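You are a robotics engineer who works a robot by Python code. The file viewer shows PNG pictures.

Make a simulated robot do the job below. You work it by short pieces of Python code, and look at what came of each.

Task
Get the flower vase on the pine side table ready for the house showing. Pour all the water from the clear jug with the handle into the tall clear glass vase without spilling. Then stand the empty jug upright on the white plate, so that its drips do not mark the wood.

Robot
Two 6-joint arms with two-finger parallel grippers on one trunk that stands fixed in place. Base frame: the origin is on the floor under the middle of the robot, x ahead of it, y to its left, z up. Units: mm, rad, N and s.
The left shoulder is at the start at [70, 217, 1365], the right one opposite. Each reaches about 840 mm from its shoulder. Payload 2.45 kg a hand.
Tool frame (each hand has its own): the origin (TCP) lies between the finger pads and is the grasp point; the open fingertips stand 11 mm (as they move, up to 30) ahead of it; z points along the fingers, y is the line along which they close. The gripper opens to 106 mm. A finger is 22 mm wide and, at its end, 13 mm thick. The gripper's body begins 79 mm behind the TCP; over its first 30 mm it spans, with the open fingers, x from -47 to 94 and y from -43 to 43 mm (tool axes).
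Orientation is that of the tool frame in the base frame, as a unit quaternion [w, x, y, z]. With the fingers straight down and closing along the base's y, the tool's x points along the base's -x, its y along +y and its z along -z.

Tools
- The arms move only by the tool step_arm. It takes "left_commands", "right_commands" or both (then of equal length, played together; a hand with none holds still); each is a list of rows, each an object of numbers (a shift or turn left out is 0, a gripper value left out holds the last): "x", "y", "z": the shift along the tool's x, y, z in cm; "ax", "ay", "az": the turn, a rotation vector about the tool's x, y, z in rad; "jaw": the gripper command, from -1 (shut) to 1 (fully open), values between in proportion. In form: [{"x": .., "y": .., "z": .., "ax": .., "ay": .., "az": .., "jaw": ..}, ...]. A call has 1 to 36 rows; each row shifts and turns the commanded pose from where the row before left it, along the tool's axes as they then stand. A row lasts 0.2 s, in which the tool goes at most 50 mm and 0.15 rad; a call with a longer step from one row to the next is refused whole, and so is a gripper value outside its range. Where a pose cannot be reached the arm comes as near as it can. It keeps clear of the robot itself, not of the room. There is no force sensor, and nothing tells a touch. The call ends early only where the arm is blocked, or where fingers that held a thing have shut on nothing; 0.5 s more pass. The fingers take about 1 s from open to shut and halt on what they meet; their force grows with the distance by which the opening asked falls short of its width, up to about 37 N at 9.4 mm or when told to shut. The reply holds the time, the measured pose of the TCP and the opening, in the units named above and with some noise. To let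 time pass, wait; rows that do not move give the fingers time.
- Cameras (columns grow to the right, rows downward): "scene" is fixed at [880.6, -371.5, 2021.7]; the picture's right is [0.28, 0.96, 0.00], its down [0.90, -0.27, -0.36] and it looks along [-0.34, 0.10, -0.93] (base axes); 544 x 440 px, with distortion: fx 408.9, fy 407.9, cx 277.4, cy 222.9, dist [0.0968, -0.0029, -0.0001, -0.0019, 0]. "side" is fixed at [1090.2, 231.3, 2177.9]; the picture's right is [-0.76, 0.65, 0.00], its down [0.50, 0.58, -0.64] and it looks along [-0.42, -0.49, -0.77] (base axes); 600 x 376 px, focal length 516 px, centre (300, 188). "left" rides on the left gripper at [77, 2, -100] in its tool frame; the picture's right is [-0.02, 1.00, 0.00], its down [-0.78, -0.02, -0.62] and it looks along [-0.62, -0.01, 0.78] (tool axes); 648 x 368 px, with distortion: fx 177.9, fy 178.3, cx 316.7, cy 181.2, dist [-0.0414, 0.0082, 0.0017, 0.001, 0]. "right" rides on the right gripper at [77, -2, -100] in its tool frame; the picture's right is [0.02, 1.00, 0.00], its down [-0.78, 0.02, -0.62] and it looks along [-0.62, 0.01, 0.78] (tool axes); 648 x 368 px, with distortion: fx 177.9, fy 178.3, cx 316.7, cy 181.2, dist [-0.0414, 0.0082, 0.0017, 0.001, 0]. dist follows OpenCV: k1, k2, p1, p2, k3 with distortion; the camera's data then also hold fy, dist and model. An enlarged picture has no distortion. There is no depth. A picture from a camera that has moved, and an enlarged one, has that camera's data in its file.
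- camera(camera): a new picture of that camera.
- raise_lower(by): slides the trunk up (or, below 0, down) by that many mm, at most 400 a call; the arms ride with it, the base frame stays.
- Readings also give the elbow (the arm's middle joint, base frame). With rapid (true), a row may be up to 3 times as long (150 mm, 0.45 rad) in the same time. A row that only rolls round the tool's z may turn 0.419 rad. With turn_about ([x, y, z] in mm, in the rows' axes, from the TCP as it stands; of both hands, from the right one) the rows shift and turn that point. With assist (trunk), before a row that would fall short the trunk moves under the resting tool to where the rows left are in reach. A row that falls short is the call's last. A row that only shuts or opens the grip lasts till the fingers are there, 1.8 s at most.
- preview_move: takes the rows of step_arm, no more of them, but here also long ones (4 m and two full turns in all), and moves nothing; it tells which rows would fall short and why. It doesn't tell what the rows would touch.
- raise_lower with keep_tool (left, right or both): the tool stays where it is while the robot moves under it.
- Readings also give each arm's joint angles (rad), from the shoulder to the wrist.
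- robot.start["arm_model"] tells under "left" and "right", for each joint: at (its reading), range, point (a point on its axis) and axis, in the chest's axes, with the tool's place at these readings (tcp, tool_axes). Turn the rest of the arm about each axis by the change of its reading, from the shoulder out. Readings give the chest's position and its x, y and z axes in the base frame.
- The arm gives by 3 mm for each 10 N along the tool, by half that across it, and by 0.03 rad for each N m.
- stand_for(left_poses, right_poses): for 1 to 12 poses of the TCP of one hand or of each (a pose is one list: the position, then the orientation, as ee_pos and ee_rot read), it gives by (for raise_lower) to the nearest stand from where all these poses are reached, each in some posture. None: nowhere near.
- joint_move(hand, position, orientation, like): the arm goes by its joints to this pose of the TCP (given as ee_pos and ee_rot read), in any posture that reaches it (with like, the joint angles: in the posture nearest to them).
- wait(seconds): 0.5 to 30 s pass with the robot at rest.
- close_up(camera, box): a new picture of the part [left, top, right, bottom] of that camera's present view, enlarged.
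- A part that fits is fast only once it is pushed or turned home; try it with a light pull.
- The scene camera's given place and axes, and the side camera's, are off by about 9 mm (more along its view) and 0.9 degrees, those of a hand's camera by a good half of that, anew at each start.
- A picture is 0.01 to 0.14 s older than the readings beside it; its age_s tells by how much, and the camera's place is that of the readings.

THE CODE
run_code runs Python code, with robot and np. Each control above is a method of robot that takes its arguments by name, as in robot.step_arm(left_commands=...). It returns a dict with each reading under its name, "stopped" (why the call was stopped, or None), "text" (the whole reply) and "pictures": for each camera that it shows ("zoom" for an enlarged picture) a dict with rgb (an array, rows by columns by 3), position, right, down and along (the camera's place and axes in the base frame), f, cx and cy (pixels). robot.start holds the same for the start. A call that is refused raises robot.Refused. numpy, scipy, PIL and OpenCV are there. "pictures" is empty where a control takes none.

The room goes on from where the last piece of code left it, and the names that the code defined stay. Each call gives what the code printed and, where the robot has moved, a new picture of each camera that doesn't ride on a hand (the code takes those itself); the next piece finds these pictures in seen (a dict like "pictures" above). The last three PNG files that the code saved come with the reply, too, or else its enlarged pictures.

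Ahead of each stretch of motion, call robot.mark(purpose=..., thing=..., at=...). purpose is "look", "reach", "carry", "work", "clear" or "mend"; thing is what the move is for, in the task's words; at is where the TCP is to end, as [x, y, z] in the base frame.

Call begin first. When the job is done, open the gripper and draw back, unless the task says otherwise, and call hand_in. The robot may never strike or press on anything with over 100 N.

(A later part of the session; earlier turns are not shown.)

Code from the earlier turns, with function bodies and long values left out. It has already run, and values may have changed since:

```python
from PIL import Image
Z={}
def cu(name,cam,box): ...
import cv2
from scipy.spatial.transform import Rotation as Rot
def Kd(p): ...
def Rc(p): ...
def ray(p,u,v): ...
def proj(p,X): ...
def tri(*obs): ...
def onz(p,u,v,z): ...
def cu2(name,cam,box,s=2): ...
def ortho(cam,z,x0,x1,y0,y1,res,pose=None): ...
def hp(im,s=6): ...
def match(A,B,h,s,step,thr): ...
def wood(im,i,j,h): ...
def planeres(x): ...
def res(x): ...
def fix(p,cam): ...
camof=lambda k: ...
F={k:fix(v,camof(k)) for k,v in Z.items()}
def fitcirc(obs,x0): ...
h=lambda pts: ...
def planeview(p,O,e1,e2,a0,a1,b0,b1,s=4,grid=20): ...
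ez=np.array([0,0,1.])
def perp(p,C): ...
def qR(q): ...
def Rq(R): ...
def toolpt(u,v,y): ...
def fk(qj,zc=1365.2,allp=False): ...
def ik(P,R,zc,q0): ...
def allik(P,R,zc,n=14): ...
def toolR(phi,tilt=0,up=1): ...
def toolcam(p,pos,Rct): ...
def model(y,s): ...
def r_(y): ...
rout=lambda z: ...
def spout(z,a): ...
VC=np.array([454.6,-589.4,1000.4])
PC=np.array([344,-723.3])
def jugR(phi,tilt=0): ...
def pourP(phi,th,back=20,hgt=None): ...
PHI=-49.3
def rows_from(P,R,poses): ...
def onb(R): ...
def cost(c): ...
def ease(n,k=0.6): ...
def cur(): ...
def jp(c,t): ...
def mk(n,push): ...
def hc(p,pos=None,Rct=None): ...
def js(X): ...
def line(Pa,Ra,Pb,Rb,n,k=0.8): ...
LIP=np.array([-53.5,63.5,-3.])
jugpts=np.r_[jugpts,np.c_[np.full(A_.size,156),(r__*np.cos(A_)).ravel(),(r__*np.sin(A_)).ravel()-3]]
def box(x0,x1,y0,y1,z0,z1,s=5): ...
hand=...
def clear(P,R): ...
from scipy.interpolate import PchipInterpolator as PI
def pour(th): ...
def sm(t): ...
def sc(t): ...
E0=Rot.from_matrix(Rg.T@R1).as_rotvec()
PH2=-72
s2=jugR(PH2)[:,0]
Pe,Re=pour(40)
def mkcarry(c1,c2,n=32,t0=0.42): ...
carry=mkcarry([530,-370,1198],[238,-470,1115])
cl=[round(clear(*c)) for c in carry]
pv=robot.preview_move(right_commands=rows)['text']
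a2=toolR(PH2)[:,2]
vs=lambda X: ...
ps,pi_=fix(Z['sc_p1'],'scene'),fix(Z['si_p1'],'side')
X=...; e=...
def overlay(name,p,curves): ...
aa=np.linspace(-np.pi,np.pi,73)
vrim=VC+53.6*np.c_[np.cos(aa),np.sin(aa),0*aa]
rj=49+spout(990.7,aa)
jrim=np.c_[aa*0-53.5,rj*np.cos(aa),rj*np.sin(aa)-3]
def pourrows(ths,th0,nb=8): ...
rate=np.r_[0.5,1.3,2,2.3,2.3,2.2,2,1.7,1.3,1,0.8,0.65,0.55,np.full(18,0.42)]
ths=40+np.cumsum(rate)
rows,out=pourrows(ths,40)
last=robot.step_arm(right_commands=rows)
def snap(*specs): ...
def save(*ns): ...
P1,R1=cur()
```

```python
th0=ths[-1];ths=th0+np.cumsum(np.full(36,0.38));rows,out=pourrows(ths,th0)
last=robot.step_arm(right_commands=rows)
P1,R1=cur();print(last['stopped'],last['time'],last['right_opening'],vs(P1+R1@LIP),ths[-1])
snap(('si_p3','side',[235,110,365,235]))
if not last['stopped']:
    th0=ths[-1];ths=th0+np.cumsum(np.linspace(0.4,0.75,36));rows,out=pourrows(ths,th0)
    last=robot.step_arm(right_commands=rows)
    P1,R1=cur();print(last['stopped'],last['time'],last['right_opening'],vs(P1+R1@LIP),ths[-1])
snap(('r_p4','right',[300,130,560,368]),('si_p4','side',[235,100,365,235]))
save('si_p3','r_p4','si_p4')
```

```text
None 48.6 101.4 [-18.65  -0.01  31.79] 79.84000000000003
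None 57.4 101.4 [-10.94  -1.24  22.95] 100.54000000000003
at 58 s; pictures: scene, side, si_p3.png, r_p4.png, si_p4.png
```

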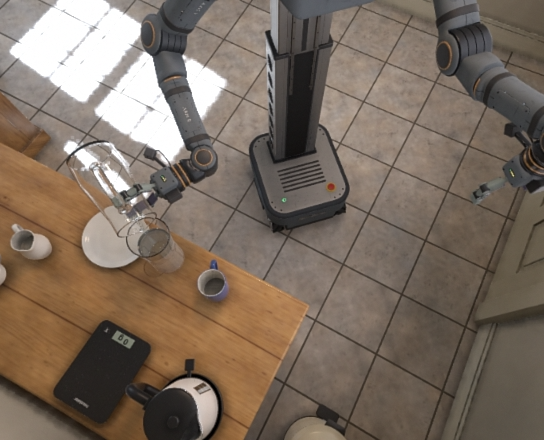

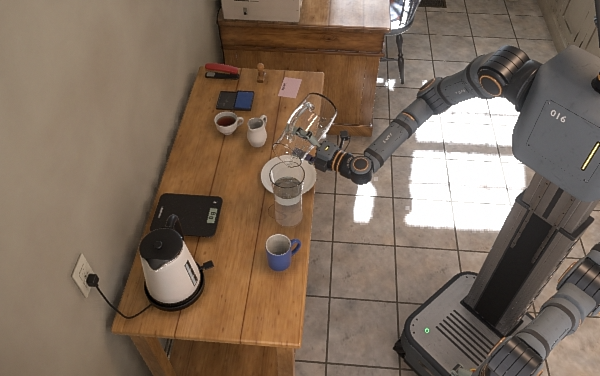

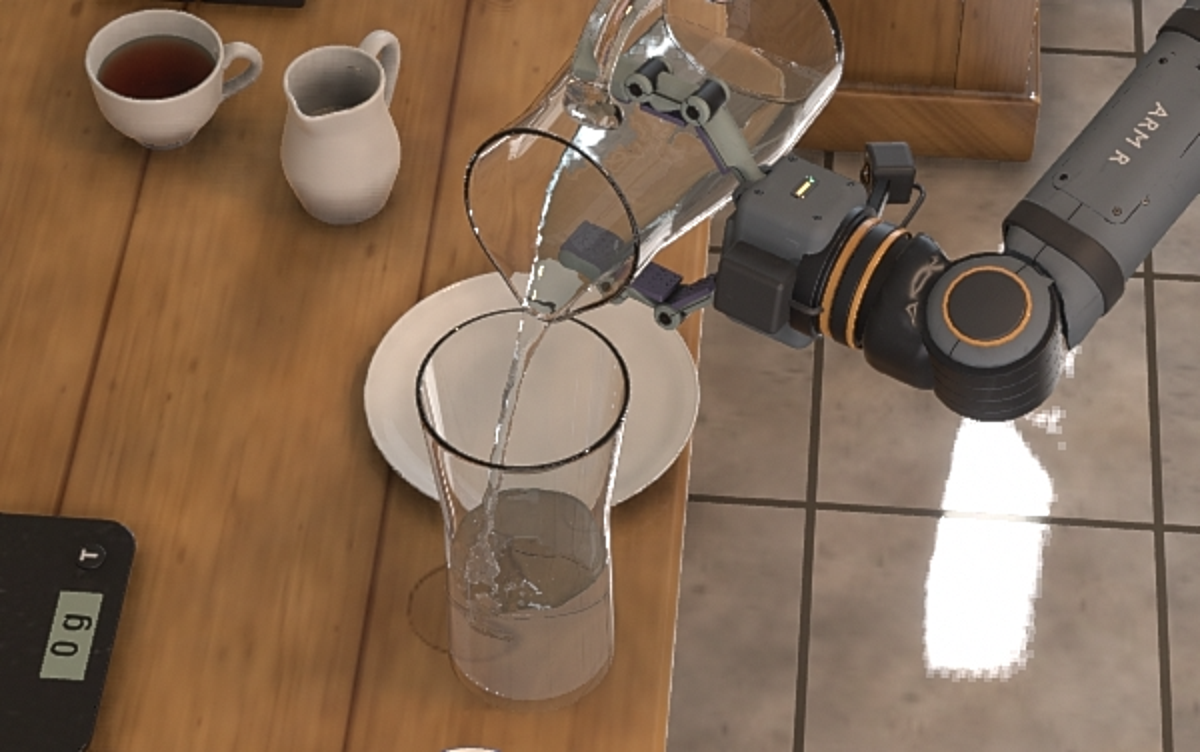

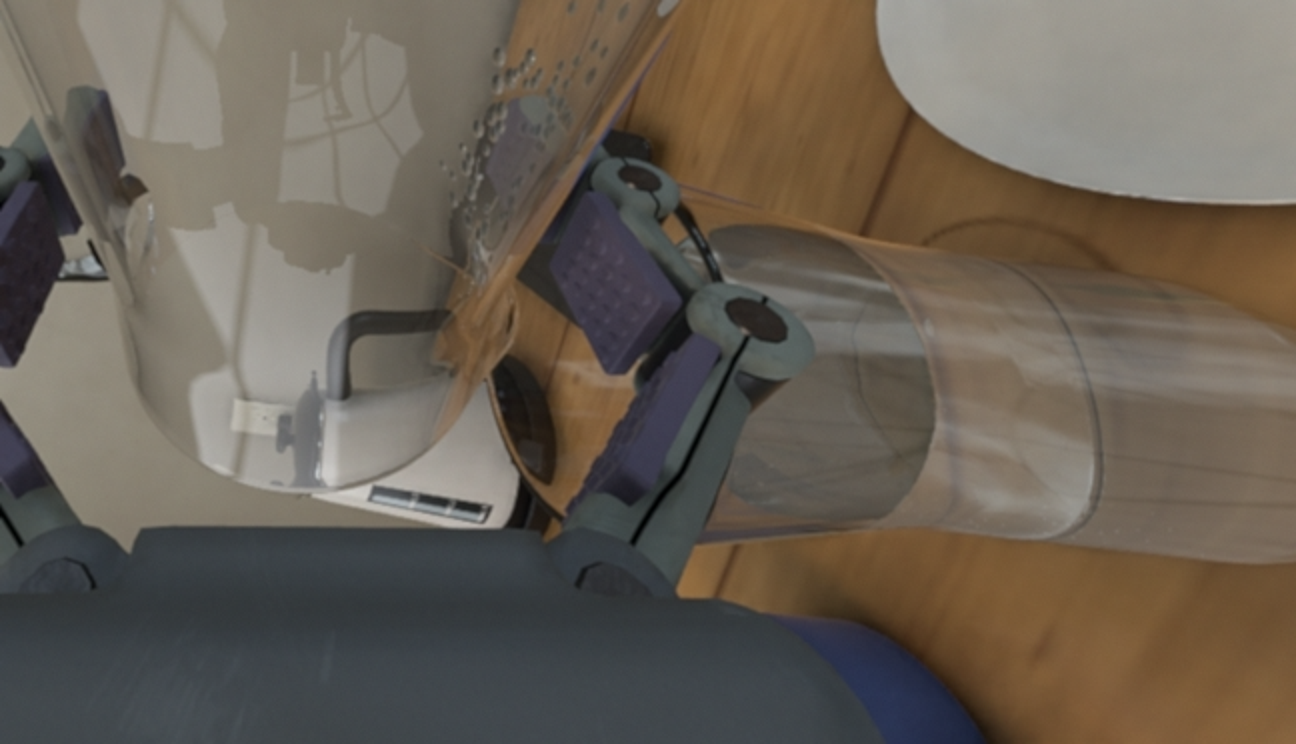

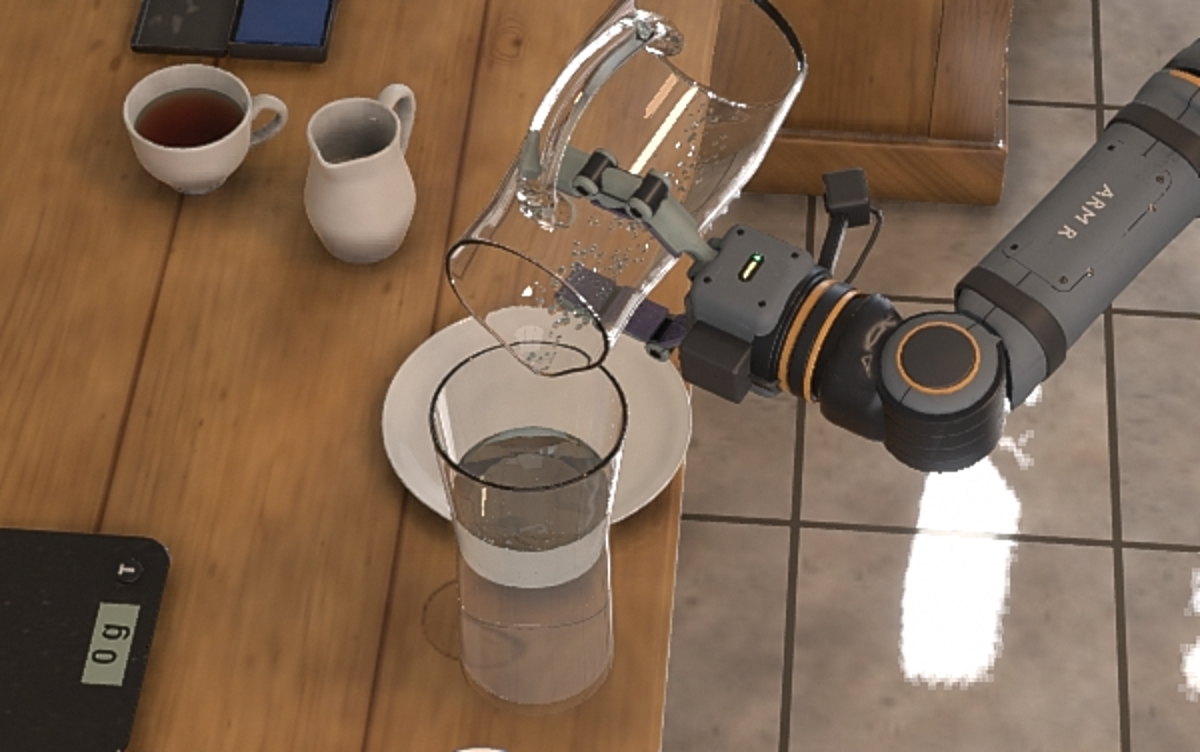

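```python
th0=ths[-1];ths=np.r_[th0+(113-th0)*ease(8,0.8),np.full(9,113.)];rows,out=pourrows(ths,th0)
last=robot.step_arm(right_commands=rows)
P1,R1=cur();print(last['stopped'],last['time'],last['right_opening'],vs(P1+R1@LIP),last['right_joint angles'],last['chest position'])
snap(('r_p5','right',[300,130,560,368]),('sc_p5','scene',[55,130,205,290]))
print('plate',fitcirc([(F['sc_vase'],[(37,208),(200,52),(170,329),(80,108)]),(F['si_vase'],[(179,117),(295,28),(411,115)]),(F['r_plate'],h([(381,270),(575,44),(923,450),(735,695),(790,150),(500,567)]))],[330,-730,800,100]))
ims=[]
for k in('r_plate','sc_vase'):
    im=planeview(F[k],np.r_[PC,787],np.array([1.,0,0]),np.array([0,1.,0]),-110,110,-110,110,3,50)
    g_=cv2.GaussianBlur(im[...,0].astype(np.float32),(0,0),1.5);m=np.median(g_[250:400,250:400]);ims.append(np.clip((g_-m)*7+110,0,255).astype(np.uint8))
save('r_p5','sc_p5');Image.fromarray(np.hstack(ims)).save('a.png')
```

```text
None 63.5 101.4 [-8.37  0.35 22.12] [-0.26, 0.66, 0.0, 1.688, -0.976, -1.33, -0.227] [4.9, -3.8, 1414.5]
plate (array([ 343.95, -723.24,  800.19,   99.48]), np.float64(1.1336674274089802))
at 64 s; pictures: scene, side, r_p5.png, sc_p5.png, a.png
```

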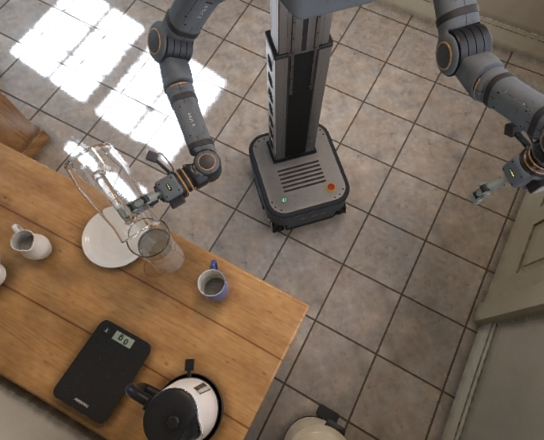

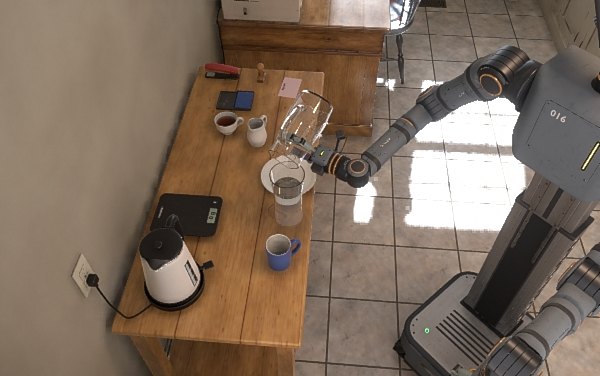

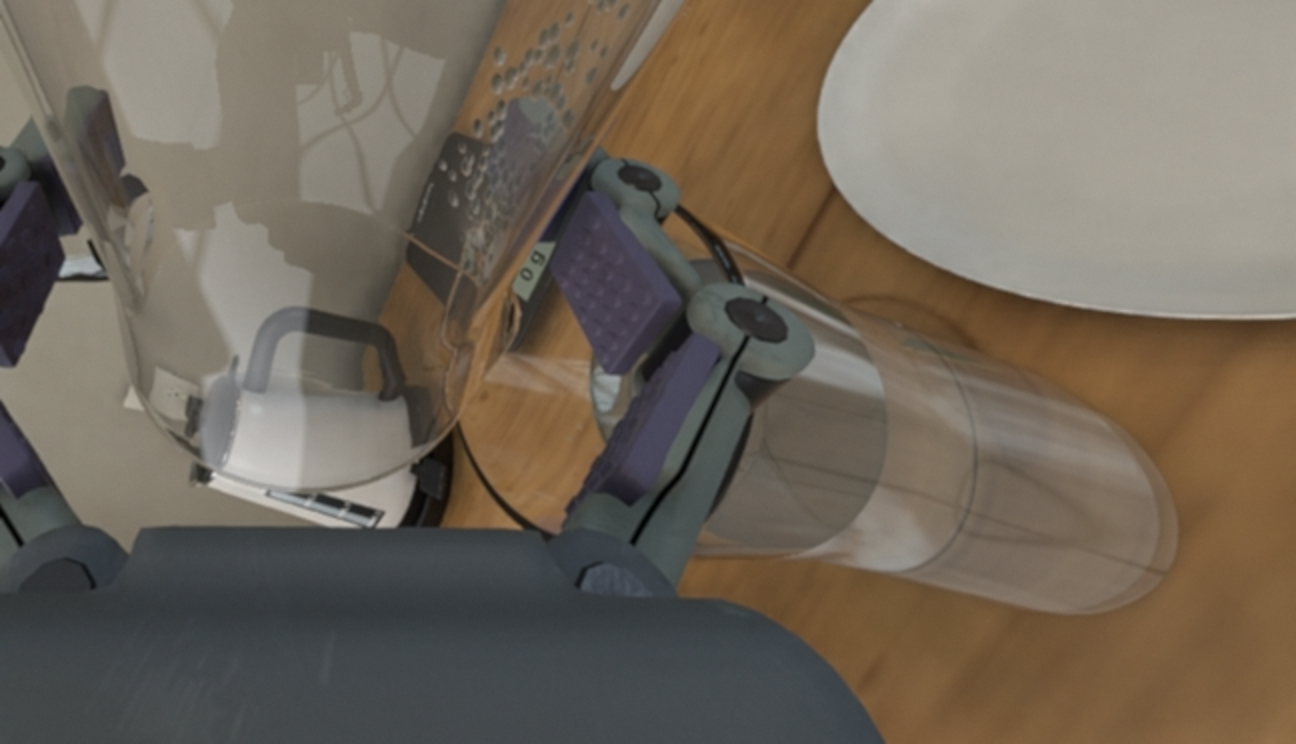

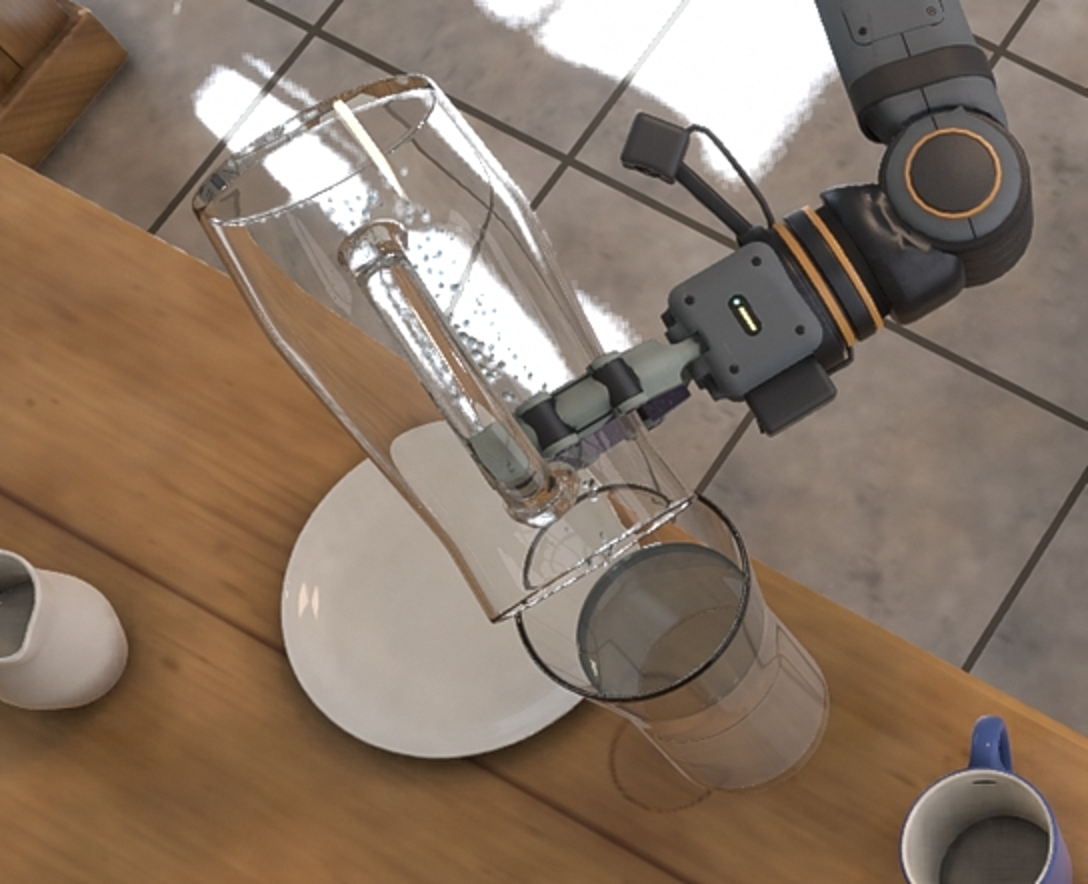

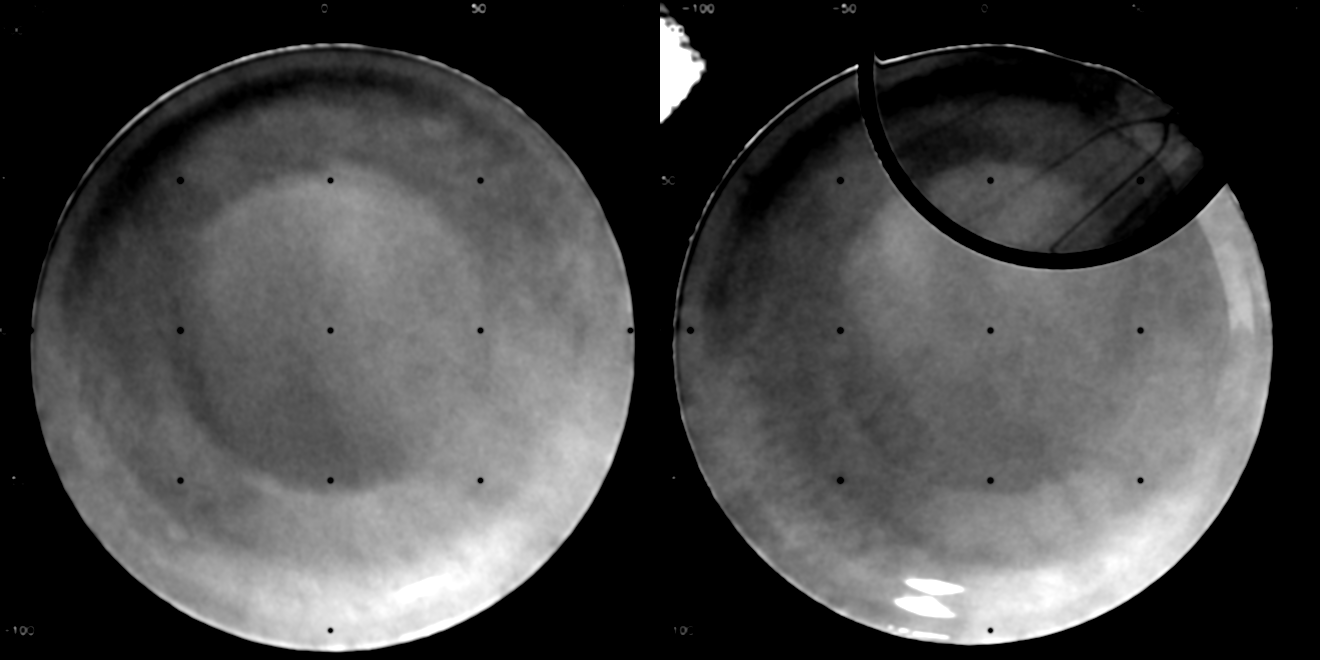

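```python
PH3=-57;R3=toolR(PH3,0,-1);a3=R3[:,2];PL=np.r_[PC,942]+a3*3
Pn,Rn=pour(113);dP=P1-Pn;dR=Rot.from_matrix(Rn.T@R1).as_rotvec()
out=[];n=32
for t in np.linspace(0,1,n+1)[1:]:
    th=113*(1-sc(t/0.8));u=sc((t-0.24)/0.56);k=1-sc(t/0.25)
    P=pour(th)[0]*(1-u)+PL*u+dP*k
    w=sc((t-0.42)/0.58);P[2]=(P1[2]-8*sc(t/0.4))*(1-w)+(PL[2]+12)*w
    out.append((P,toolR(PH2+(PH3-PH2)*u,th,-1)@Rot.from_rotvec(dR*k).as_matrix()))
cl=[round(clear(*c)) for c in out];print(cl);print([round((jugpts@R.T+P)[:,2].min()) for P,R in out])
qq=np.array(last['right_joint angles']);Q=[]
ext=[(PL,R3),(PL-a3*85,R3)]
for P,R in out+ext: qq,e=ik(P,R,1414.5,qq);Q.append(qq)
Q=np.array(Q);print(Q.min(0),Q.max(0),Q[-2:])
rows=rows_from(P1,R1,out);print(max(np.linalg.norm([w['ax'],w['ay'],w['az']]) for w in rows))
pv=robot.preview_move(right_commands=rows_from(P1,R1,out+ext))['text'];print(pv)
assert pv.startswith('every') and min(cl)>=18 and Q[:,1].max()<1.15
robot.mark(purpose='carry',thing='empty jug onto the white plate',at=PL.tolist())
last=robot.step_arm(right_commands=rows);print(last['text'])
P1,R1=cur();print(P1-PL,np.degrees(Rot.from_matrix(R1.T@R3).as_rotvec()))
snap(('r_q1','right',[205,105,435,235]),('si_q1','side',[240,105,350,215]),('sc_q1','scene',[50,180,170,280]));save('r_q1','si_q1','sc_q1')
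```

```text
[20, 21, 21, 22, 22, 22, 21, 21, 23, 25, 28, 30, 34, 39, 43, 45, 46, 45, 43, 40, 38, 36, 35, 36, 37, 37, 37, 37, 37, 37, 37, 37]
[1022, 1022, 1023, 1023, 1025, 1027, 1030, 1033, 1020, 1004, 989, 974, 961, 950, 939, 929, 919, 910, 900, 891, 882, 872, 862, 852, 841, 831, 822, 813, 807, 802, 799, 798]
[-0.75  0.61  0.    0.78 -1.68 -1.4  -0.22] [-0.17  1.14  0.    1.75 -0.71 -0.82  2.77] [[-0.17  0.64  0.    0.78 -1.68 -0.82  2.77]
 [-0.48  0.61  0.    1.18 -1.49 -0.99  2.58]]
0.1220644399782826
every row is in reach
time: 70.8
left_ee_pos: [640.9, 214.6, 1167.7]
left_ee_rot: [0.0, 0.0, 1.0, 0.002]
left_opening: 105.8
left_joint angles: [0.981, 0.002, 0.0, 1.035, 0.0, -2.016, -0.002]
left_elbow: [332.8, 214.8, 1275.3]
right_ee_pos: [345.7, -726.1, 953.8]
right_ee_rot: [0.618, 0.338, 0.623, -0.341]
right_opening: 101.4
right_joint angles: [-0.258, 0.677, 0.0, 0.913, -1.552, -0.838, 2.669]
right_elbow: [40.3, -403.8, 1184.1]
right joints allow a turn about the tool's z of: [0.349, -5.585]
trunk travel left (down, up): [-887.0, 53.0]
chest position: [4.6, -3.9, 1414.7]
chest axes: [[1.0, 0.0, -0.0034], [0.0, 1.0, 0.0027], [0.0034, -0.0027, 1.0]]
[ 0.07 -0.28 11.8 ] [-0.37 -0.24  0.41]
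at 71 s; pictures: scene, side, r_q1.png, si_q1.png, sc_q1.png
```

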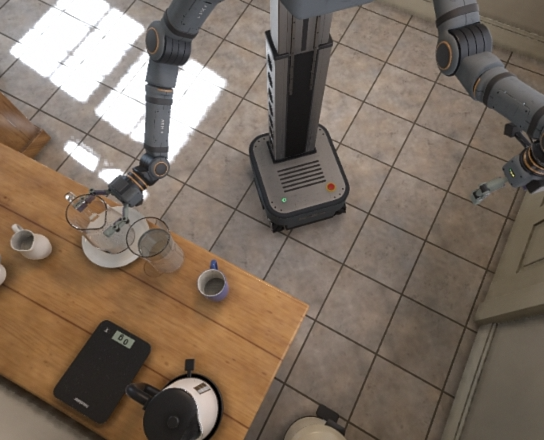

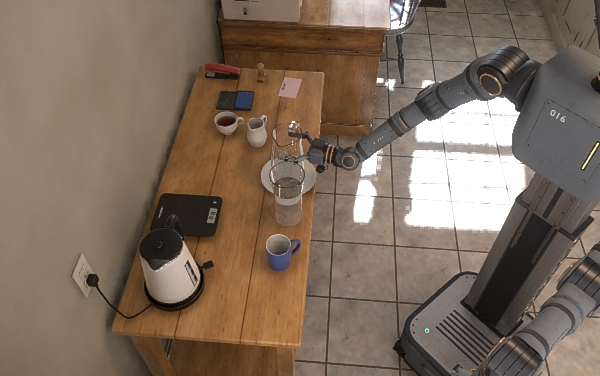

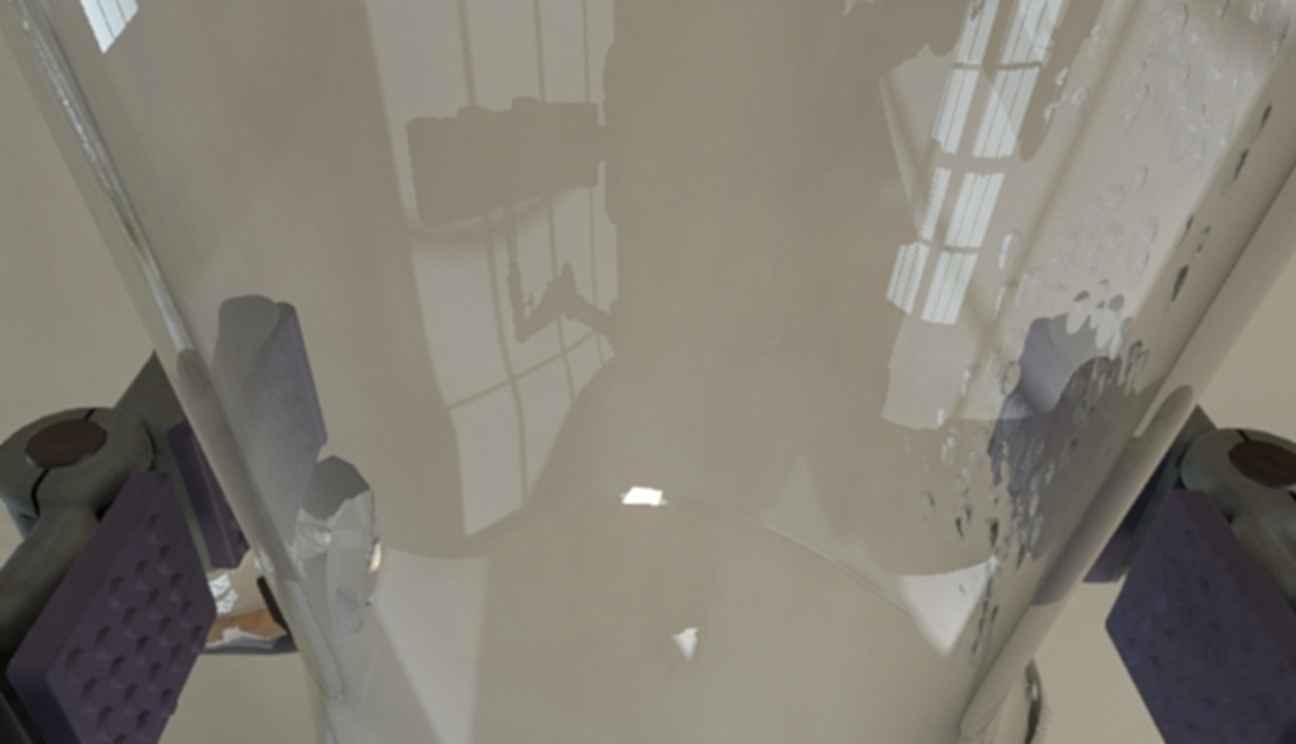

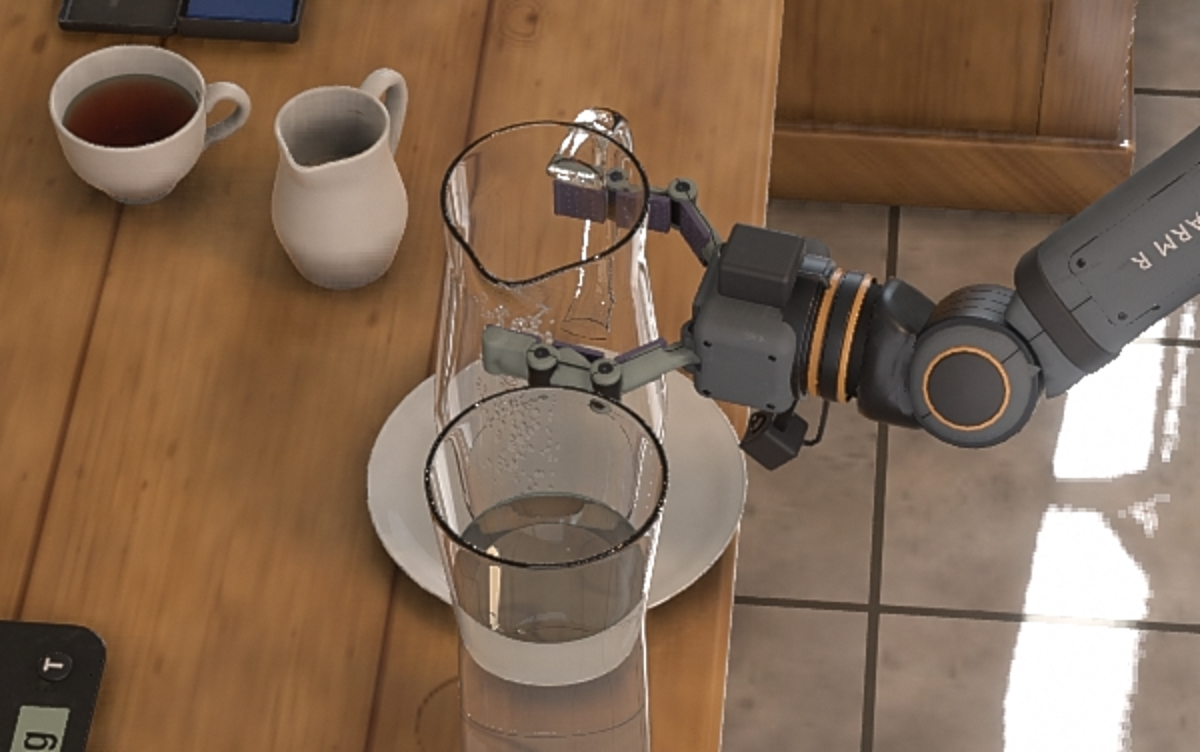

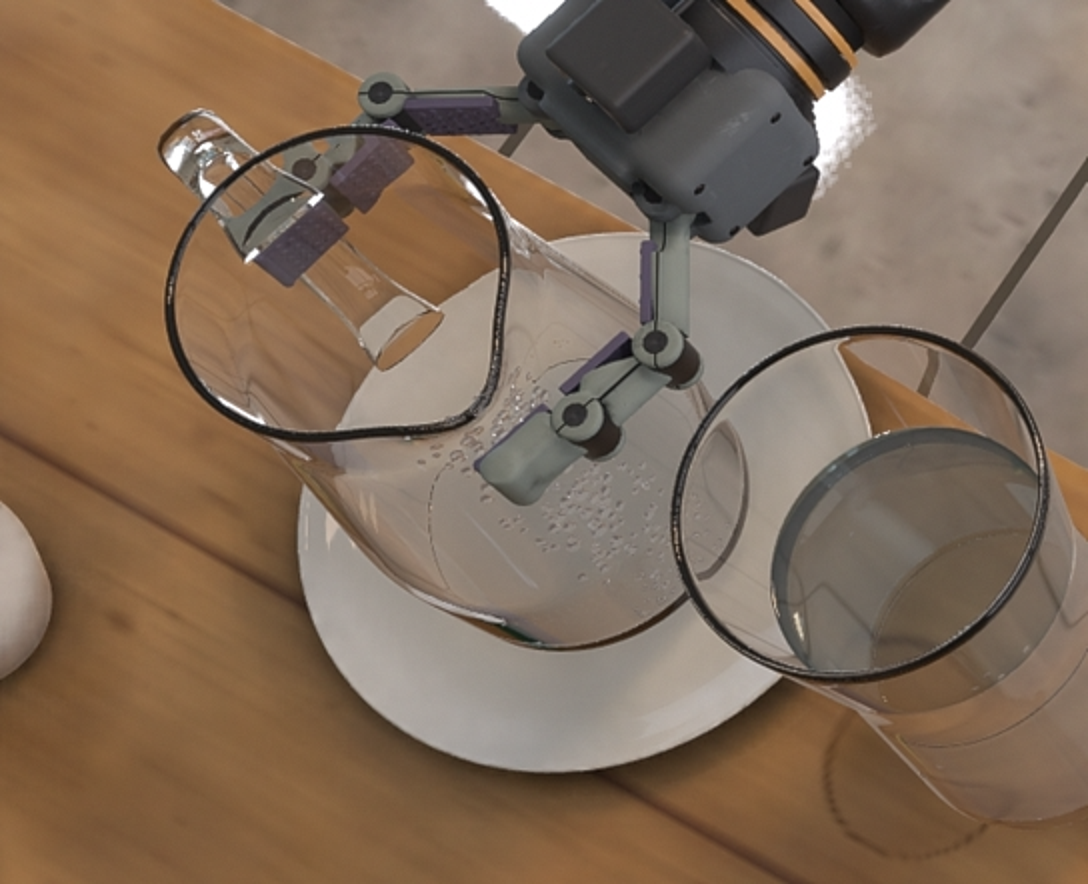

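```python
p=fix(Z['sc_q1'],'scene')
print([ (onz(p,u,v,799)[:2]-PC, round(np.linalg.norm(onz(p,u,v,799)[:2]-PC),1)) for u,v in h([(570,651),(748,480),(640,636),(728,420),(722,565)])])
print([ round(np.linalg.norm(onz(p,u,v,806)[:2]-PC),1) for u,v in h([(429,520),(445,580),(565,360)])])
T=PL-ez*0.5
last=robot.step_arm(right_commands=rows_from(P1,R1,line(P1,R1,T,R3,7,0.7)));print(last['text'])
P1,R1=cur();print(P1-PL,np.degrees(Rot.from_matrix(R1.T@R3).as_rotvec()))
snap(('r_q2','right',[205,105,435,235]),('sc_q2','scene',[50,180,170,280]));save('r_q2','sc_q2')
```

```text
[(array([ 54.38, -15.71]), np.float64(56.6)), (array([ 9.66, 53.56]), np.float64(54.4)), (array([55.77,  8.28]), np.float64(56.4)), (array([-14.54,  50.52]), np.float64(52.6)), (array([38.16, 39.67]), np.float64(55.0))]
[np.float64(53.5), np.float64(54.8), np.float64(49.9)]
time: 72.4
left_ee_pos: [641.2, 215.1, 1166.7]
left_ee_rot: [0.0, 0.0, 1.0, 0.001]
left_opening: 105.8
left_joint angles: [0.981, 0.002, 0.0, 1.035, 0.0, -2.016, -0.002]
left_elbow: [332.8, 214.8, 1275.3]
right_ee_pos: [345.4, -726.5, 943.3]
right_ee_rot: [0.622, 0.337, 0.622, -0.336]
right_opening: 101.4
right_joint angles: [-0.204, 0.651, 0.0, 0.82, -1.655, -0.829, 2.756]
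right_elbow: [51.5, -396.2, 1176.6]
right joints allow a turn about the tool's z of: [0.175, -5.76]
trunk travel left (down, up): [-887.0, 53.0]
chest position: [3.2, -2.8, 1414.7]
chest axes: [[1.0, 0.0, -0.0029], [0.0, 1.0, 0.0016], [0.0029, -0.0016, 1.0]]
[-0.23 -0.68  1.3 ] [ 0.17 -0.04 -0.07]
at 72 s; pictures: scene, side, r_q2.png, sc_q2.png
```

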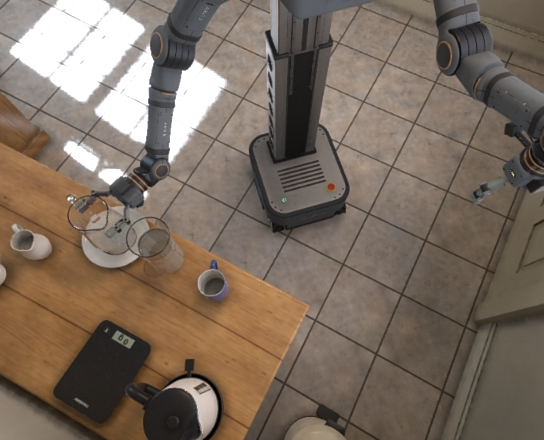

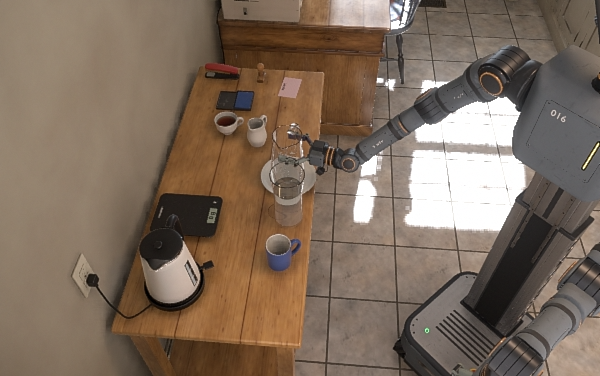

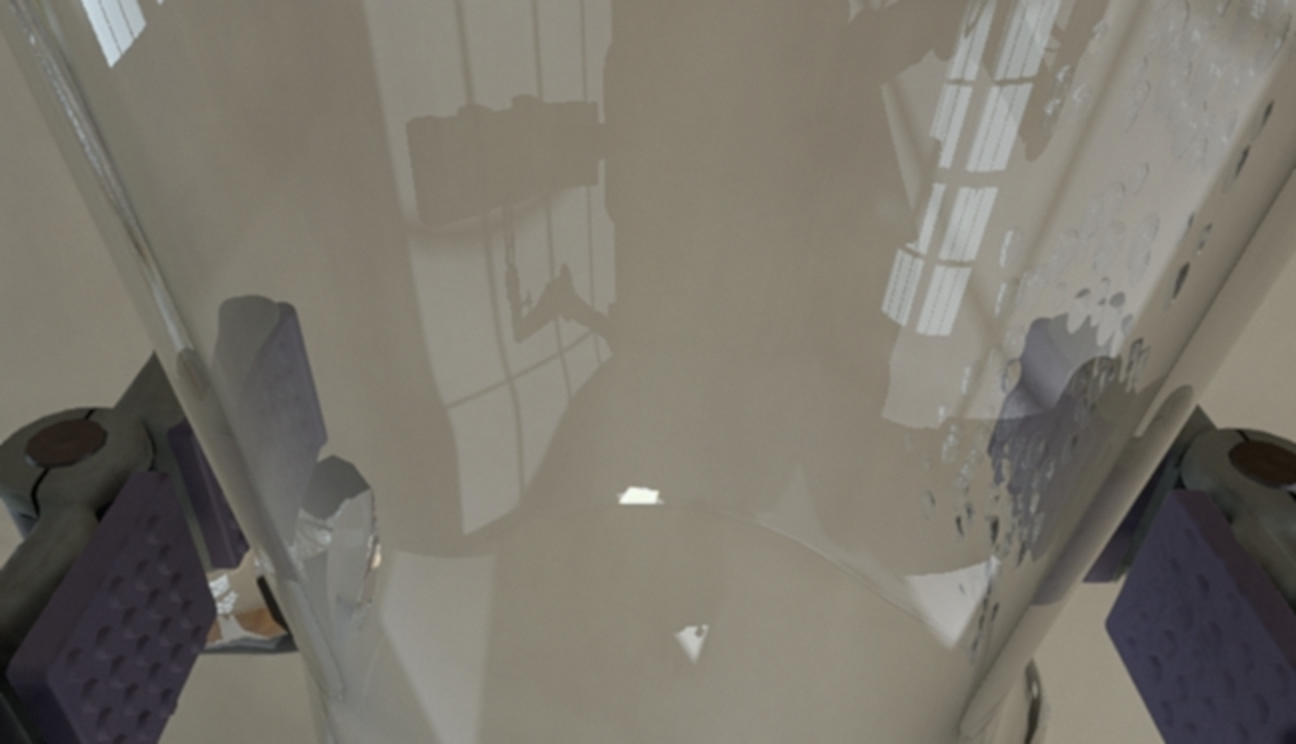

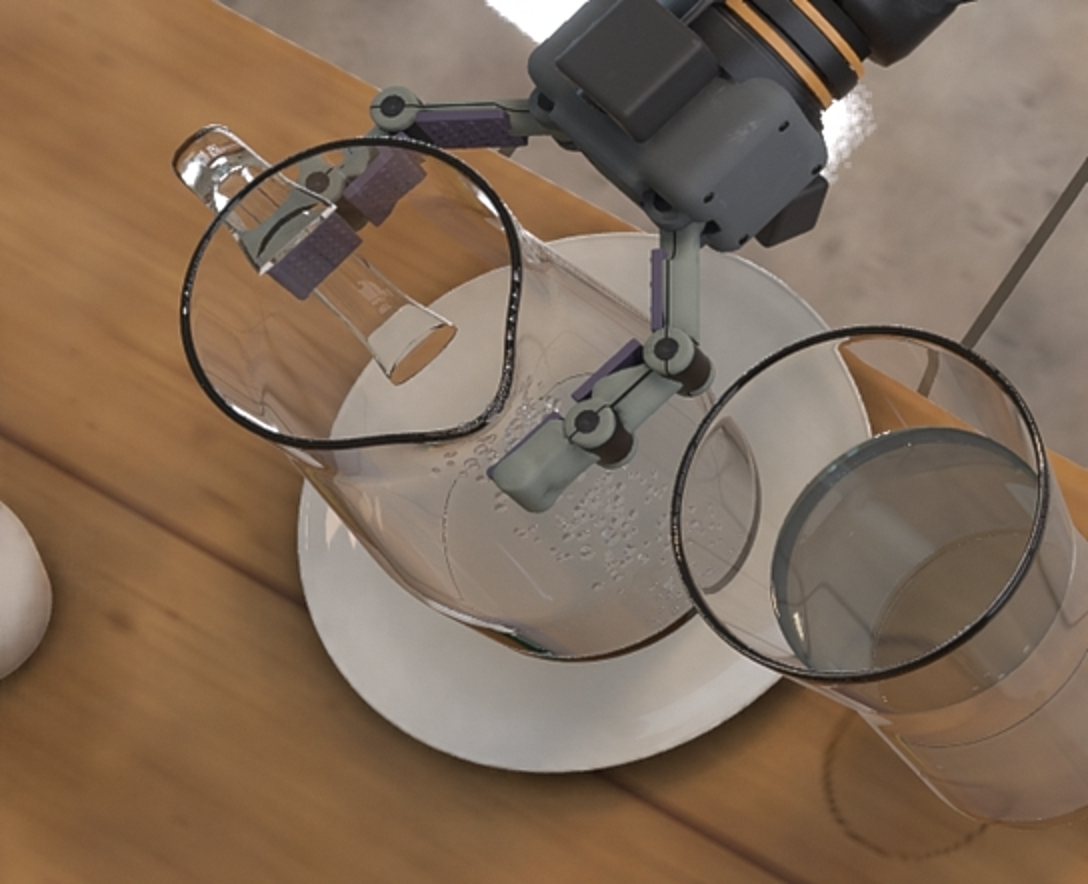

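```python
robot.mark(purpose='clear',thing='empty jug on the white plate',at=(PL-a3*150+ez*50).tolist())
last=robot.step_arm(right_commands=[{'jaw':1}]);print(last['right_opening'],last['chest axes'],last['stopped'])
P1,R1=cur();print(R3.T@(P1-PL),np.degrees(Rot.from_matrix(R1.T@R3).as_rotvec()))
snap(('r_q3','right',[205,105,435,235]),('sc_q3','scene',[50,180,170,280]));save('r_q3','sc_q3')
```

```text
106.1 [[1.0, 0.0, -0.0028], [0.0, 1.0, 0.0013], [0.0028, -0.0013, 1.0]] None
[ 0.4  -1.51  0.43] [ 0.17 -0.04 -0.07]
at 74 s; pictures: scene, side, r_q3.png, sc_q3.png
```

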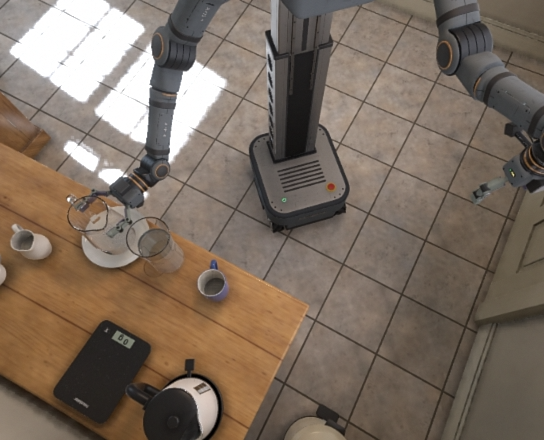

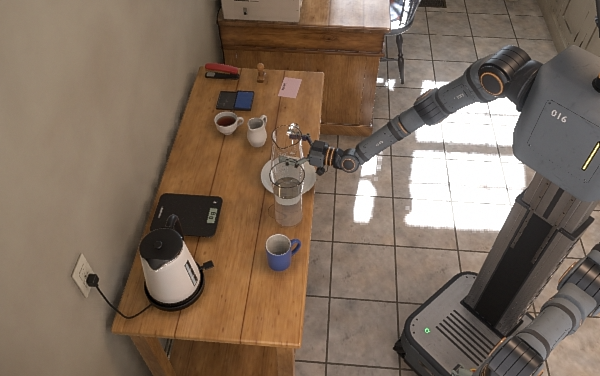

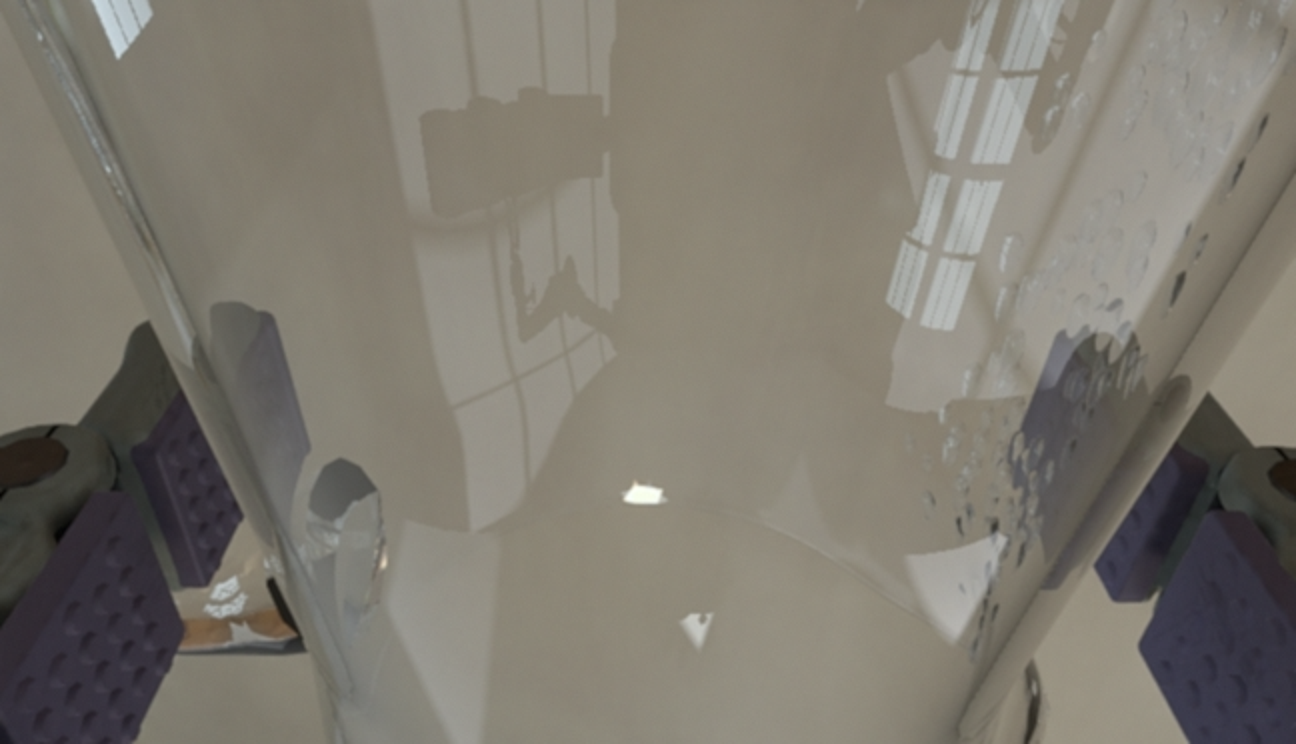

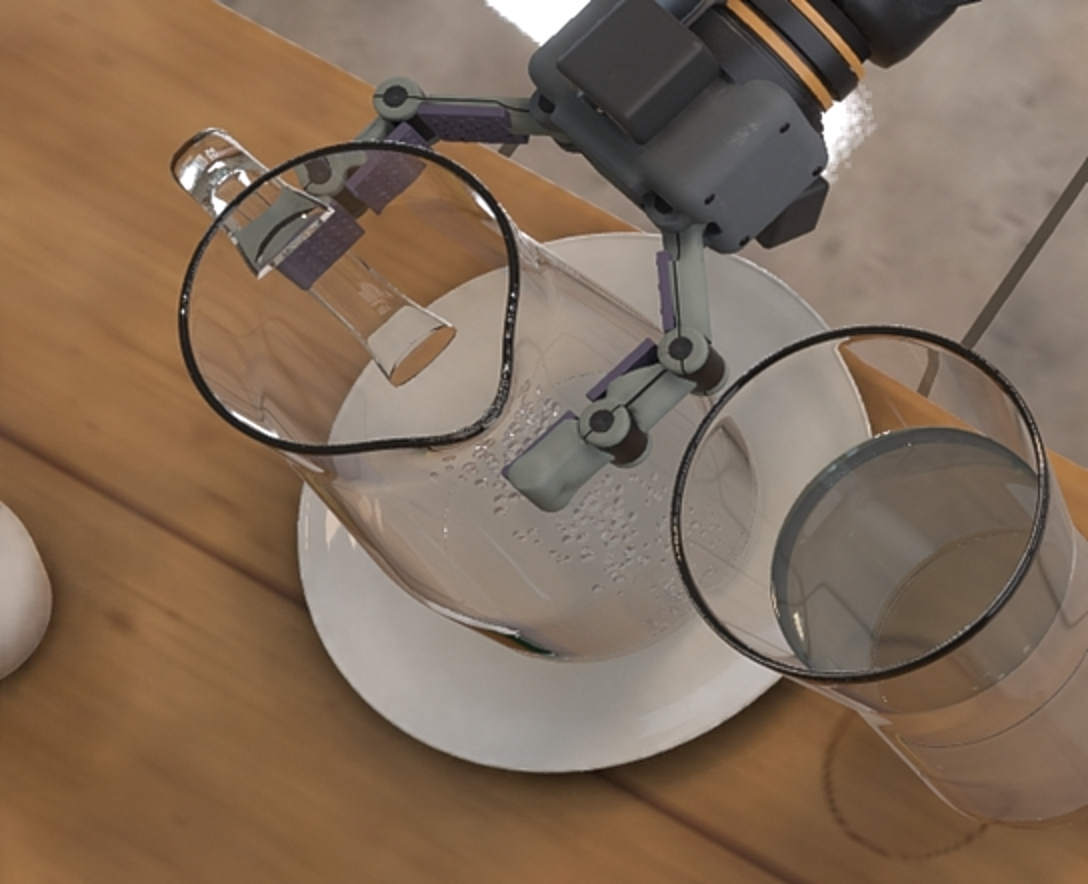

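```python
ds=160*np.array([sm(t) for t in np.linspace(0,1,15)[1:]])
out=[(P1-a3*d+R3[:,1]*0.6*min(1,d/4),R1) for d in ds]
rows=rows_from(P1,R1,out);pv=robot.preview_move(right_commands=rows)['text'];print(pv)
print(min(np.hypot(*((hand@R.T+P)[:,:2]-VC[:2]).T).min()-55 for P,R in out))
assert pv.startswith('every')
robot.mark(purpose='clear',thing='empty jug on the white plate',at=out[-1][0].tolist())
last=robot.step_arm(right_commands=rows);print(last['text'])
snap(('si_f','side',[215,105,365,290]),('sc_f','scene',[40,170,240,320]));save('si_f','sc_f')
r=robot.camera(camera='right');Image.fromarray(r['pictures']['right']['rgb'][::-1,::-1]).resize((1296,736),Image.LANCZOS).save('a.png')
```

```text
every row is in reach
37.62680787823601
time: 77.4
left_ee_pos: [641.1, 215.0, 1166.7]
left_ee_rot: [0.0, 0.0, 1.0, 0.001]
left_opening: 105.8
left_joint angles: [0.984, -0.002, 0.0, 1.028, -0.002, -2.012, 0.0]
left_elbow: [332.1, 215.2, 1274.3]
right_ee_pos: [258.8, -592.5, 941.4]
right_ee_rot: [0.622, 0.337, 0.622, -0.336]
right_opening: 106.1
right_joint angles: [-0.658, 0.527, 0.0, 1.393, -1.513, -1.105, 2.517]
right_elbow: [-66.2, -365.7, 1193.6]
right joints allow a turn about the tool's z of: [0.349, -5.411]
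trunk travel left (down, up): [-887.0, 53.0]
chest position: [3.3, -1.5, 1414.2]
chest axes: [[1.0, 0.0, -0.0022], [0.0, 1.0, 0.0009], [0.0022, -0.0009, 1.0]]
at 77 s; pictures: scene, side, si_f.png, sc_f.png, a.png
```

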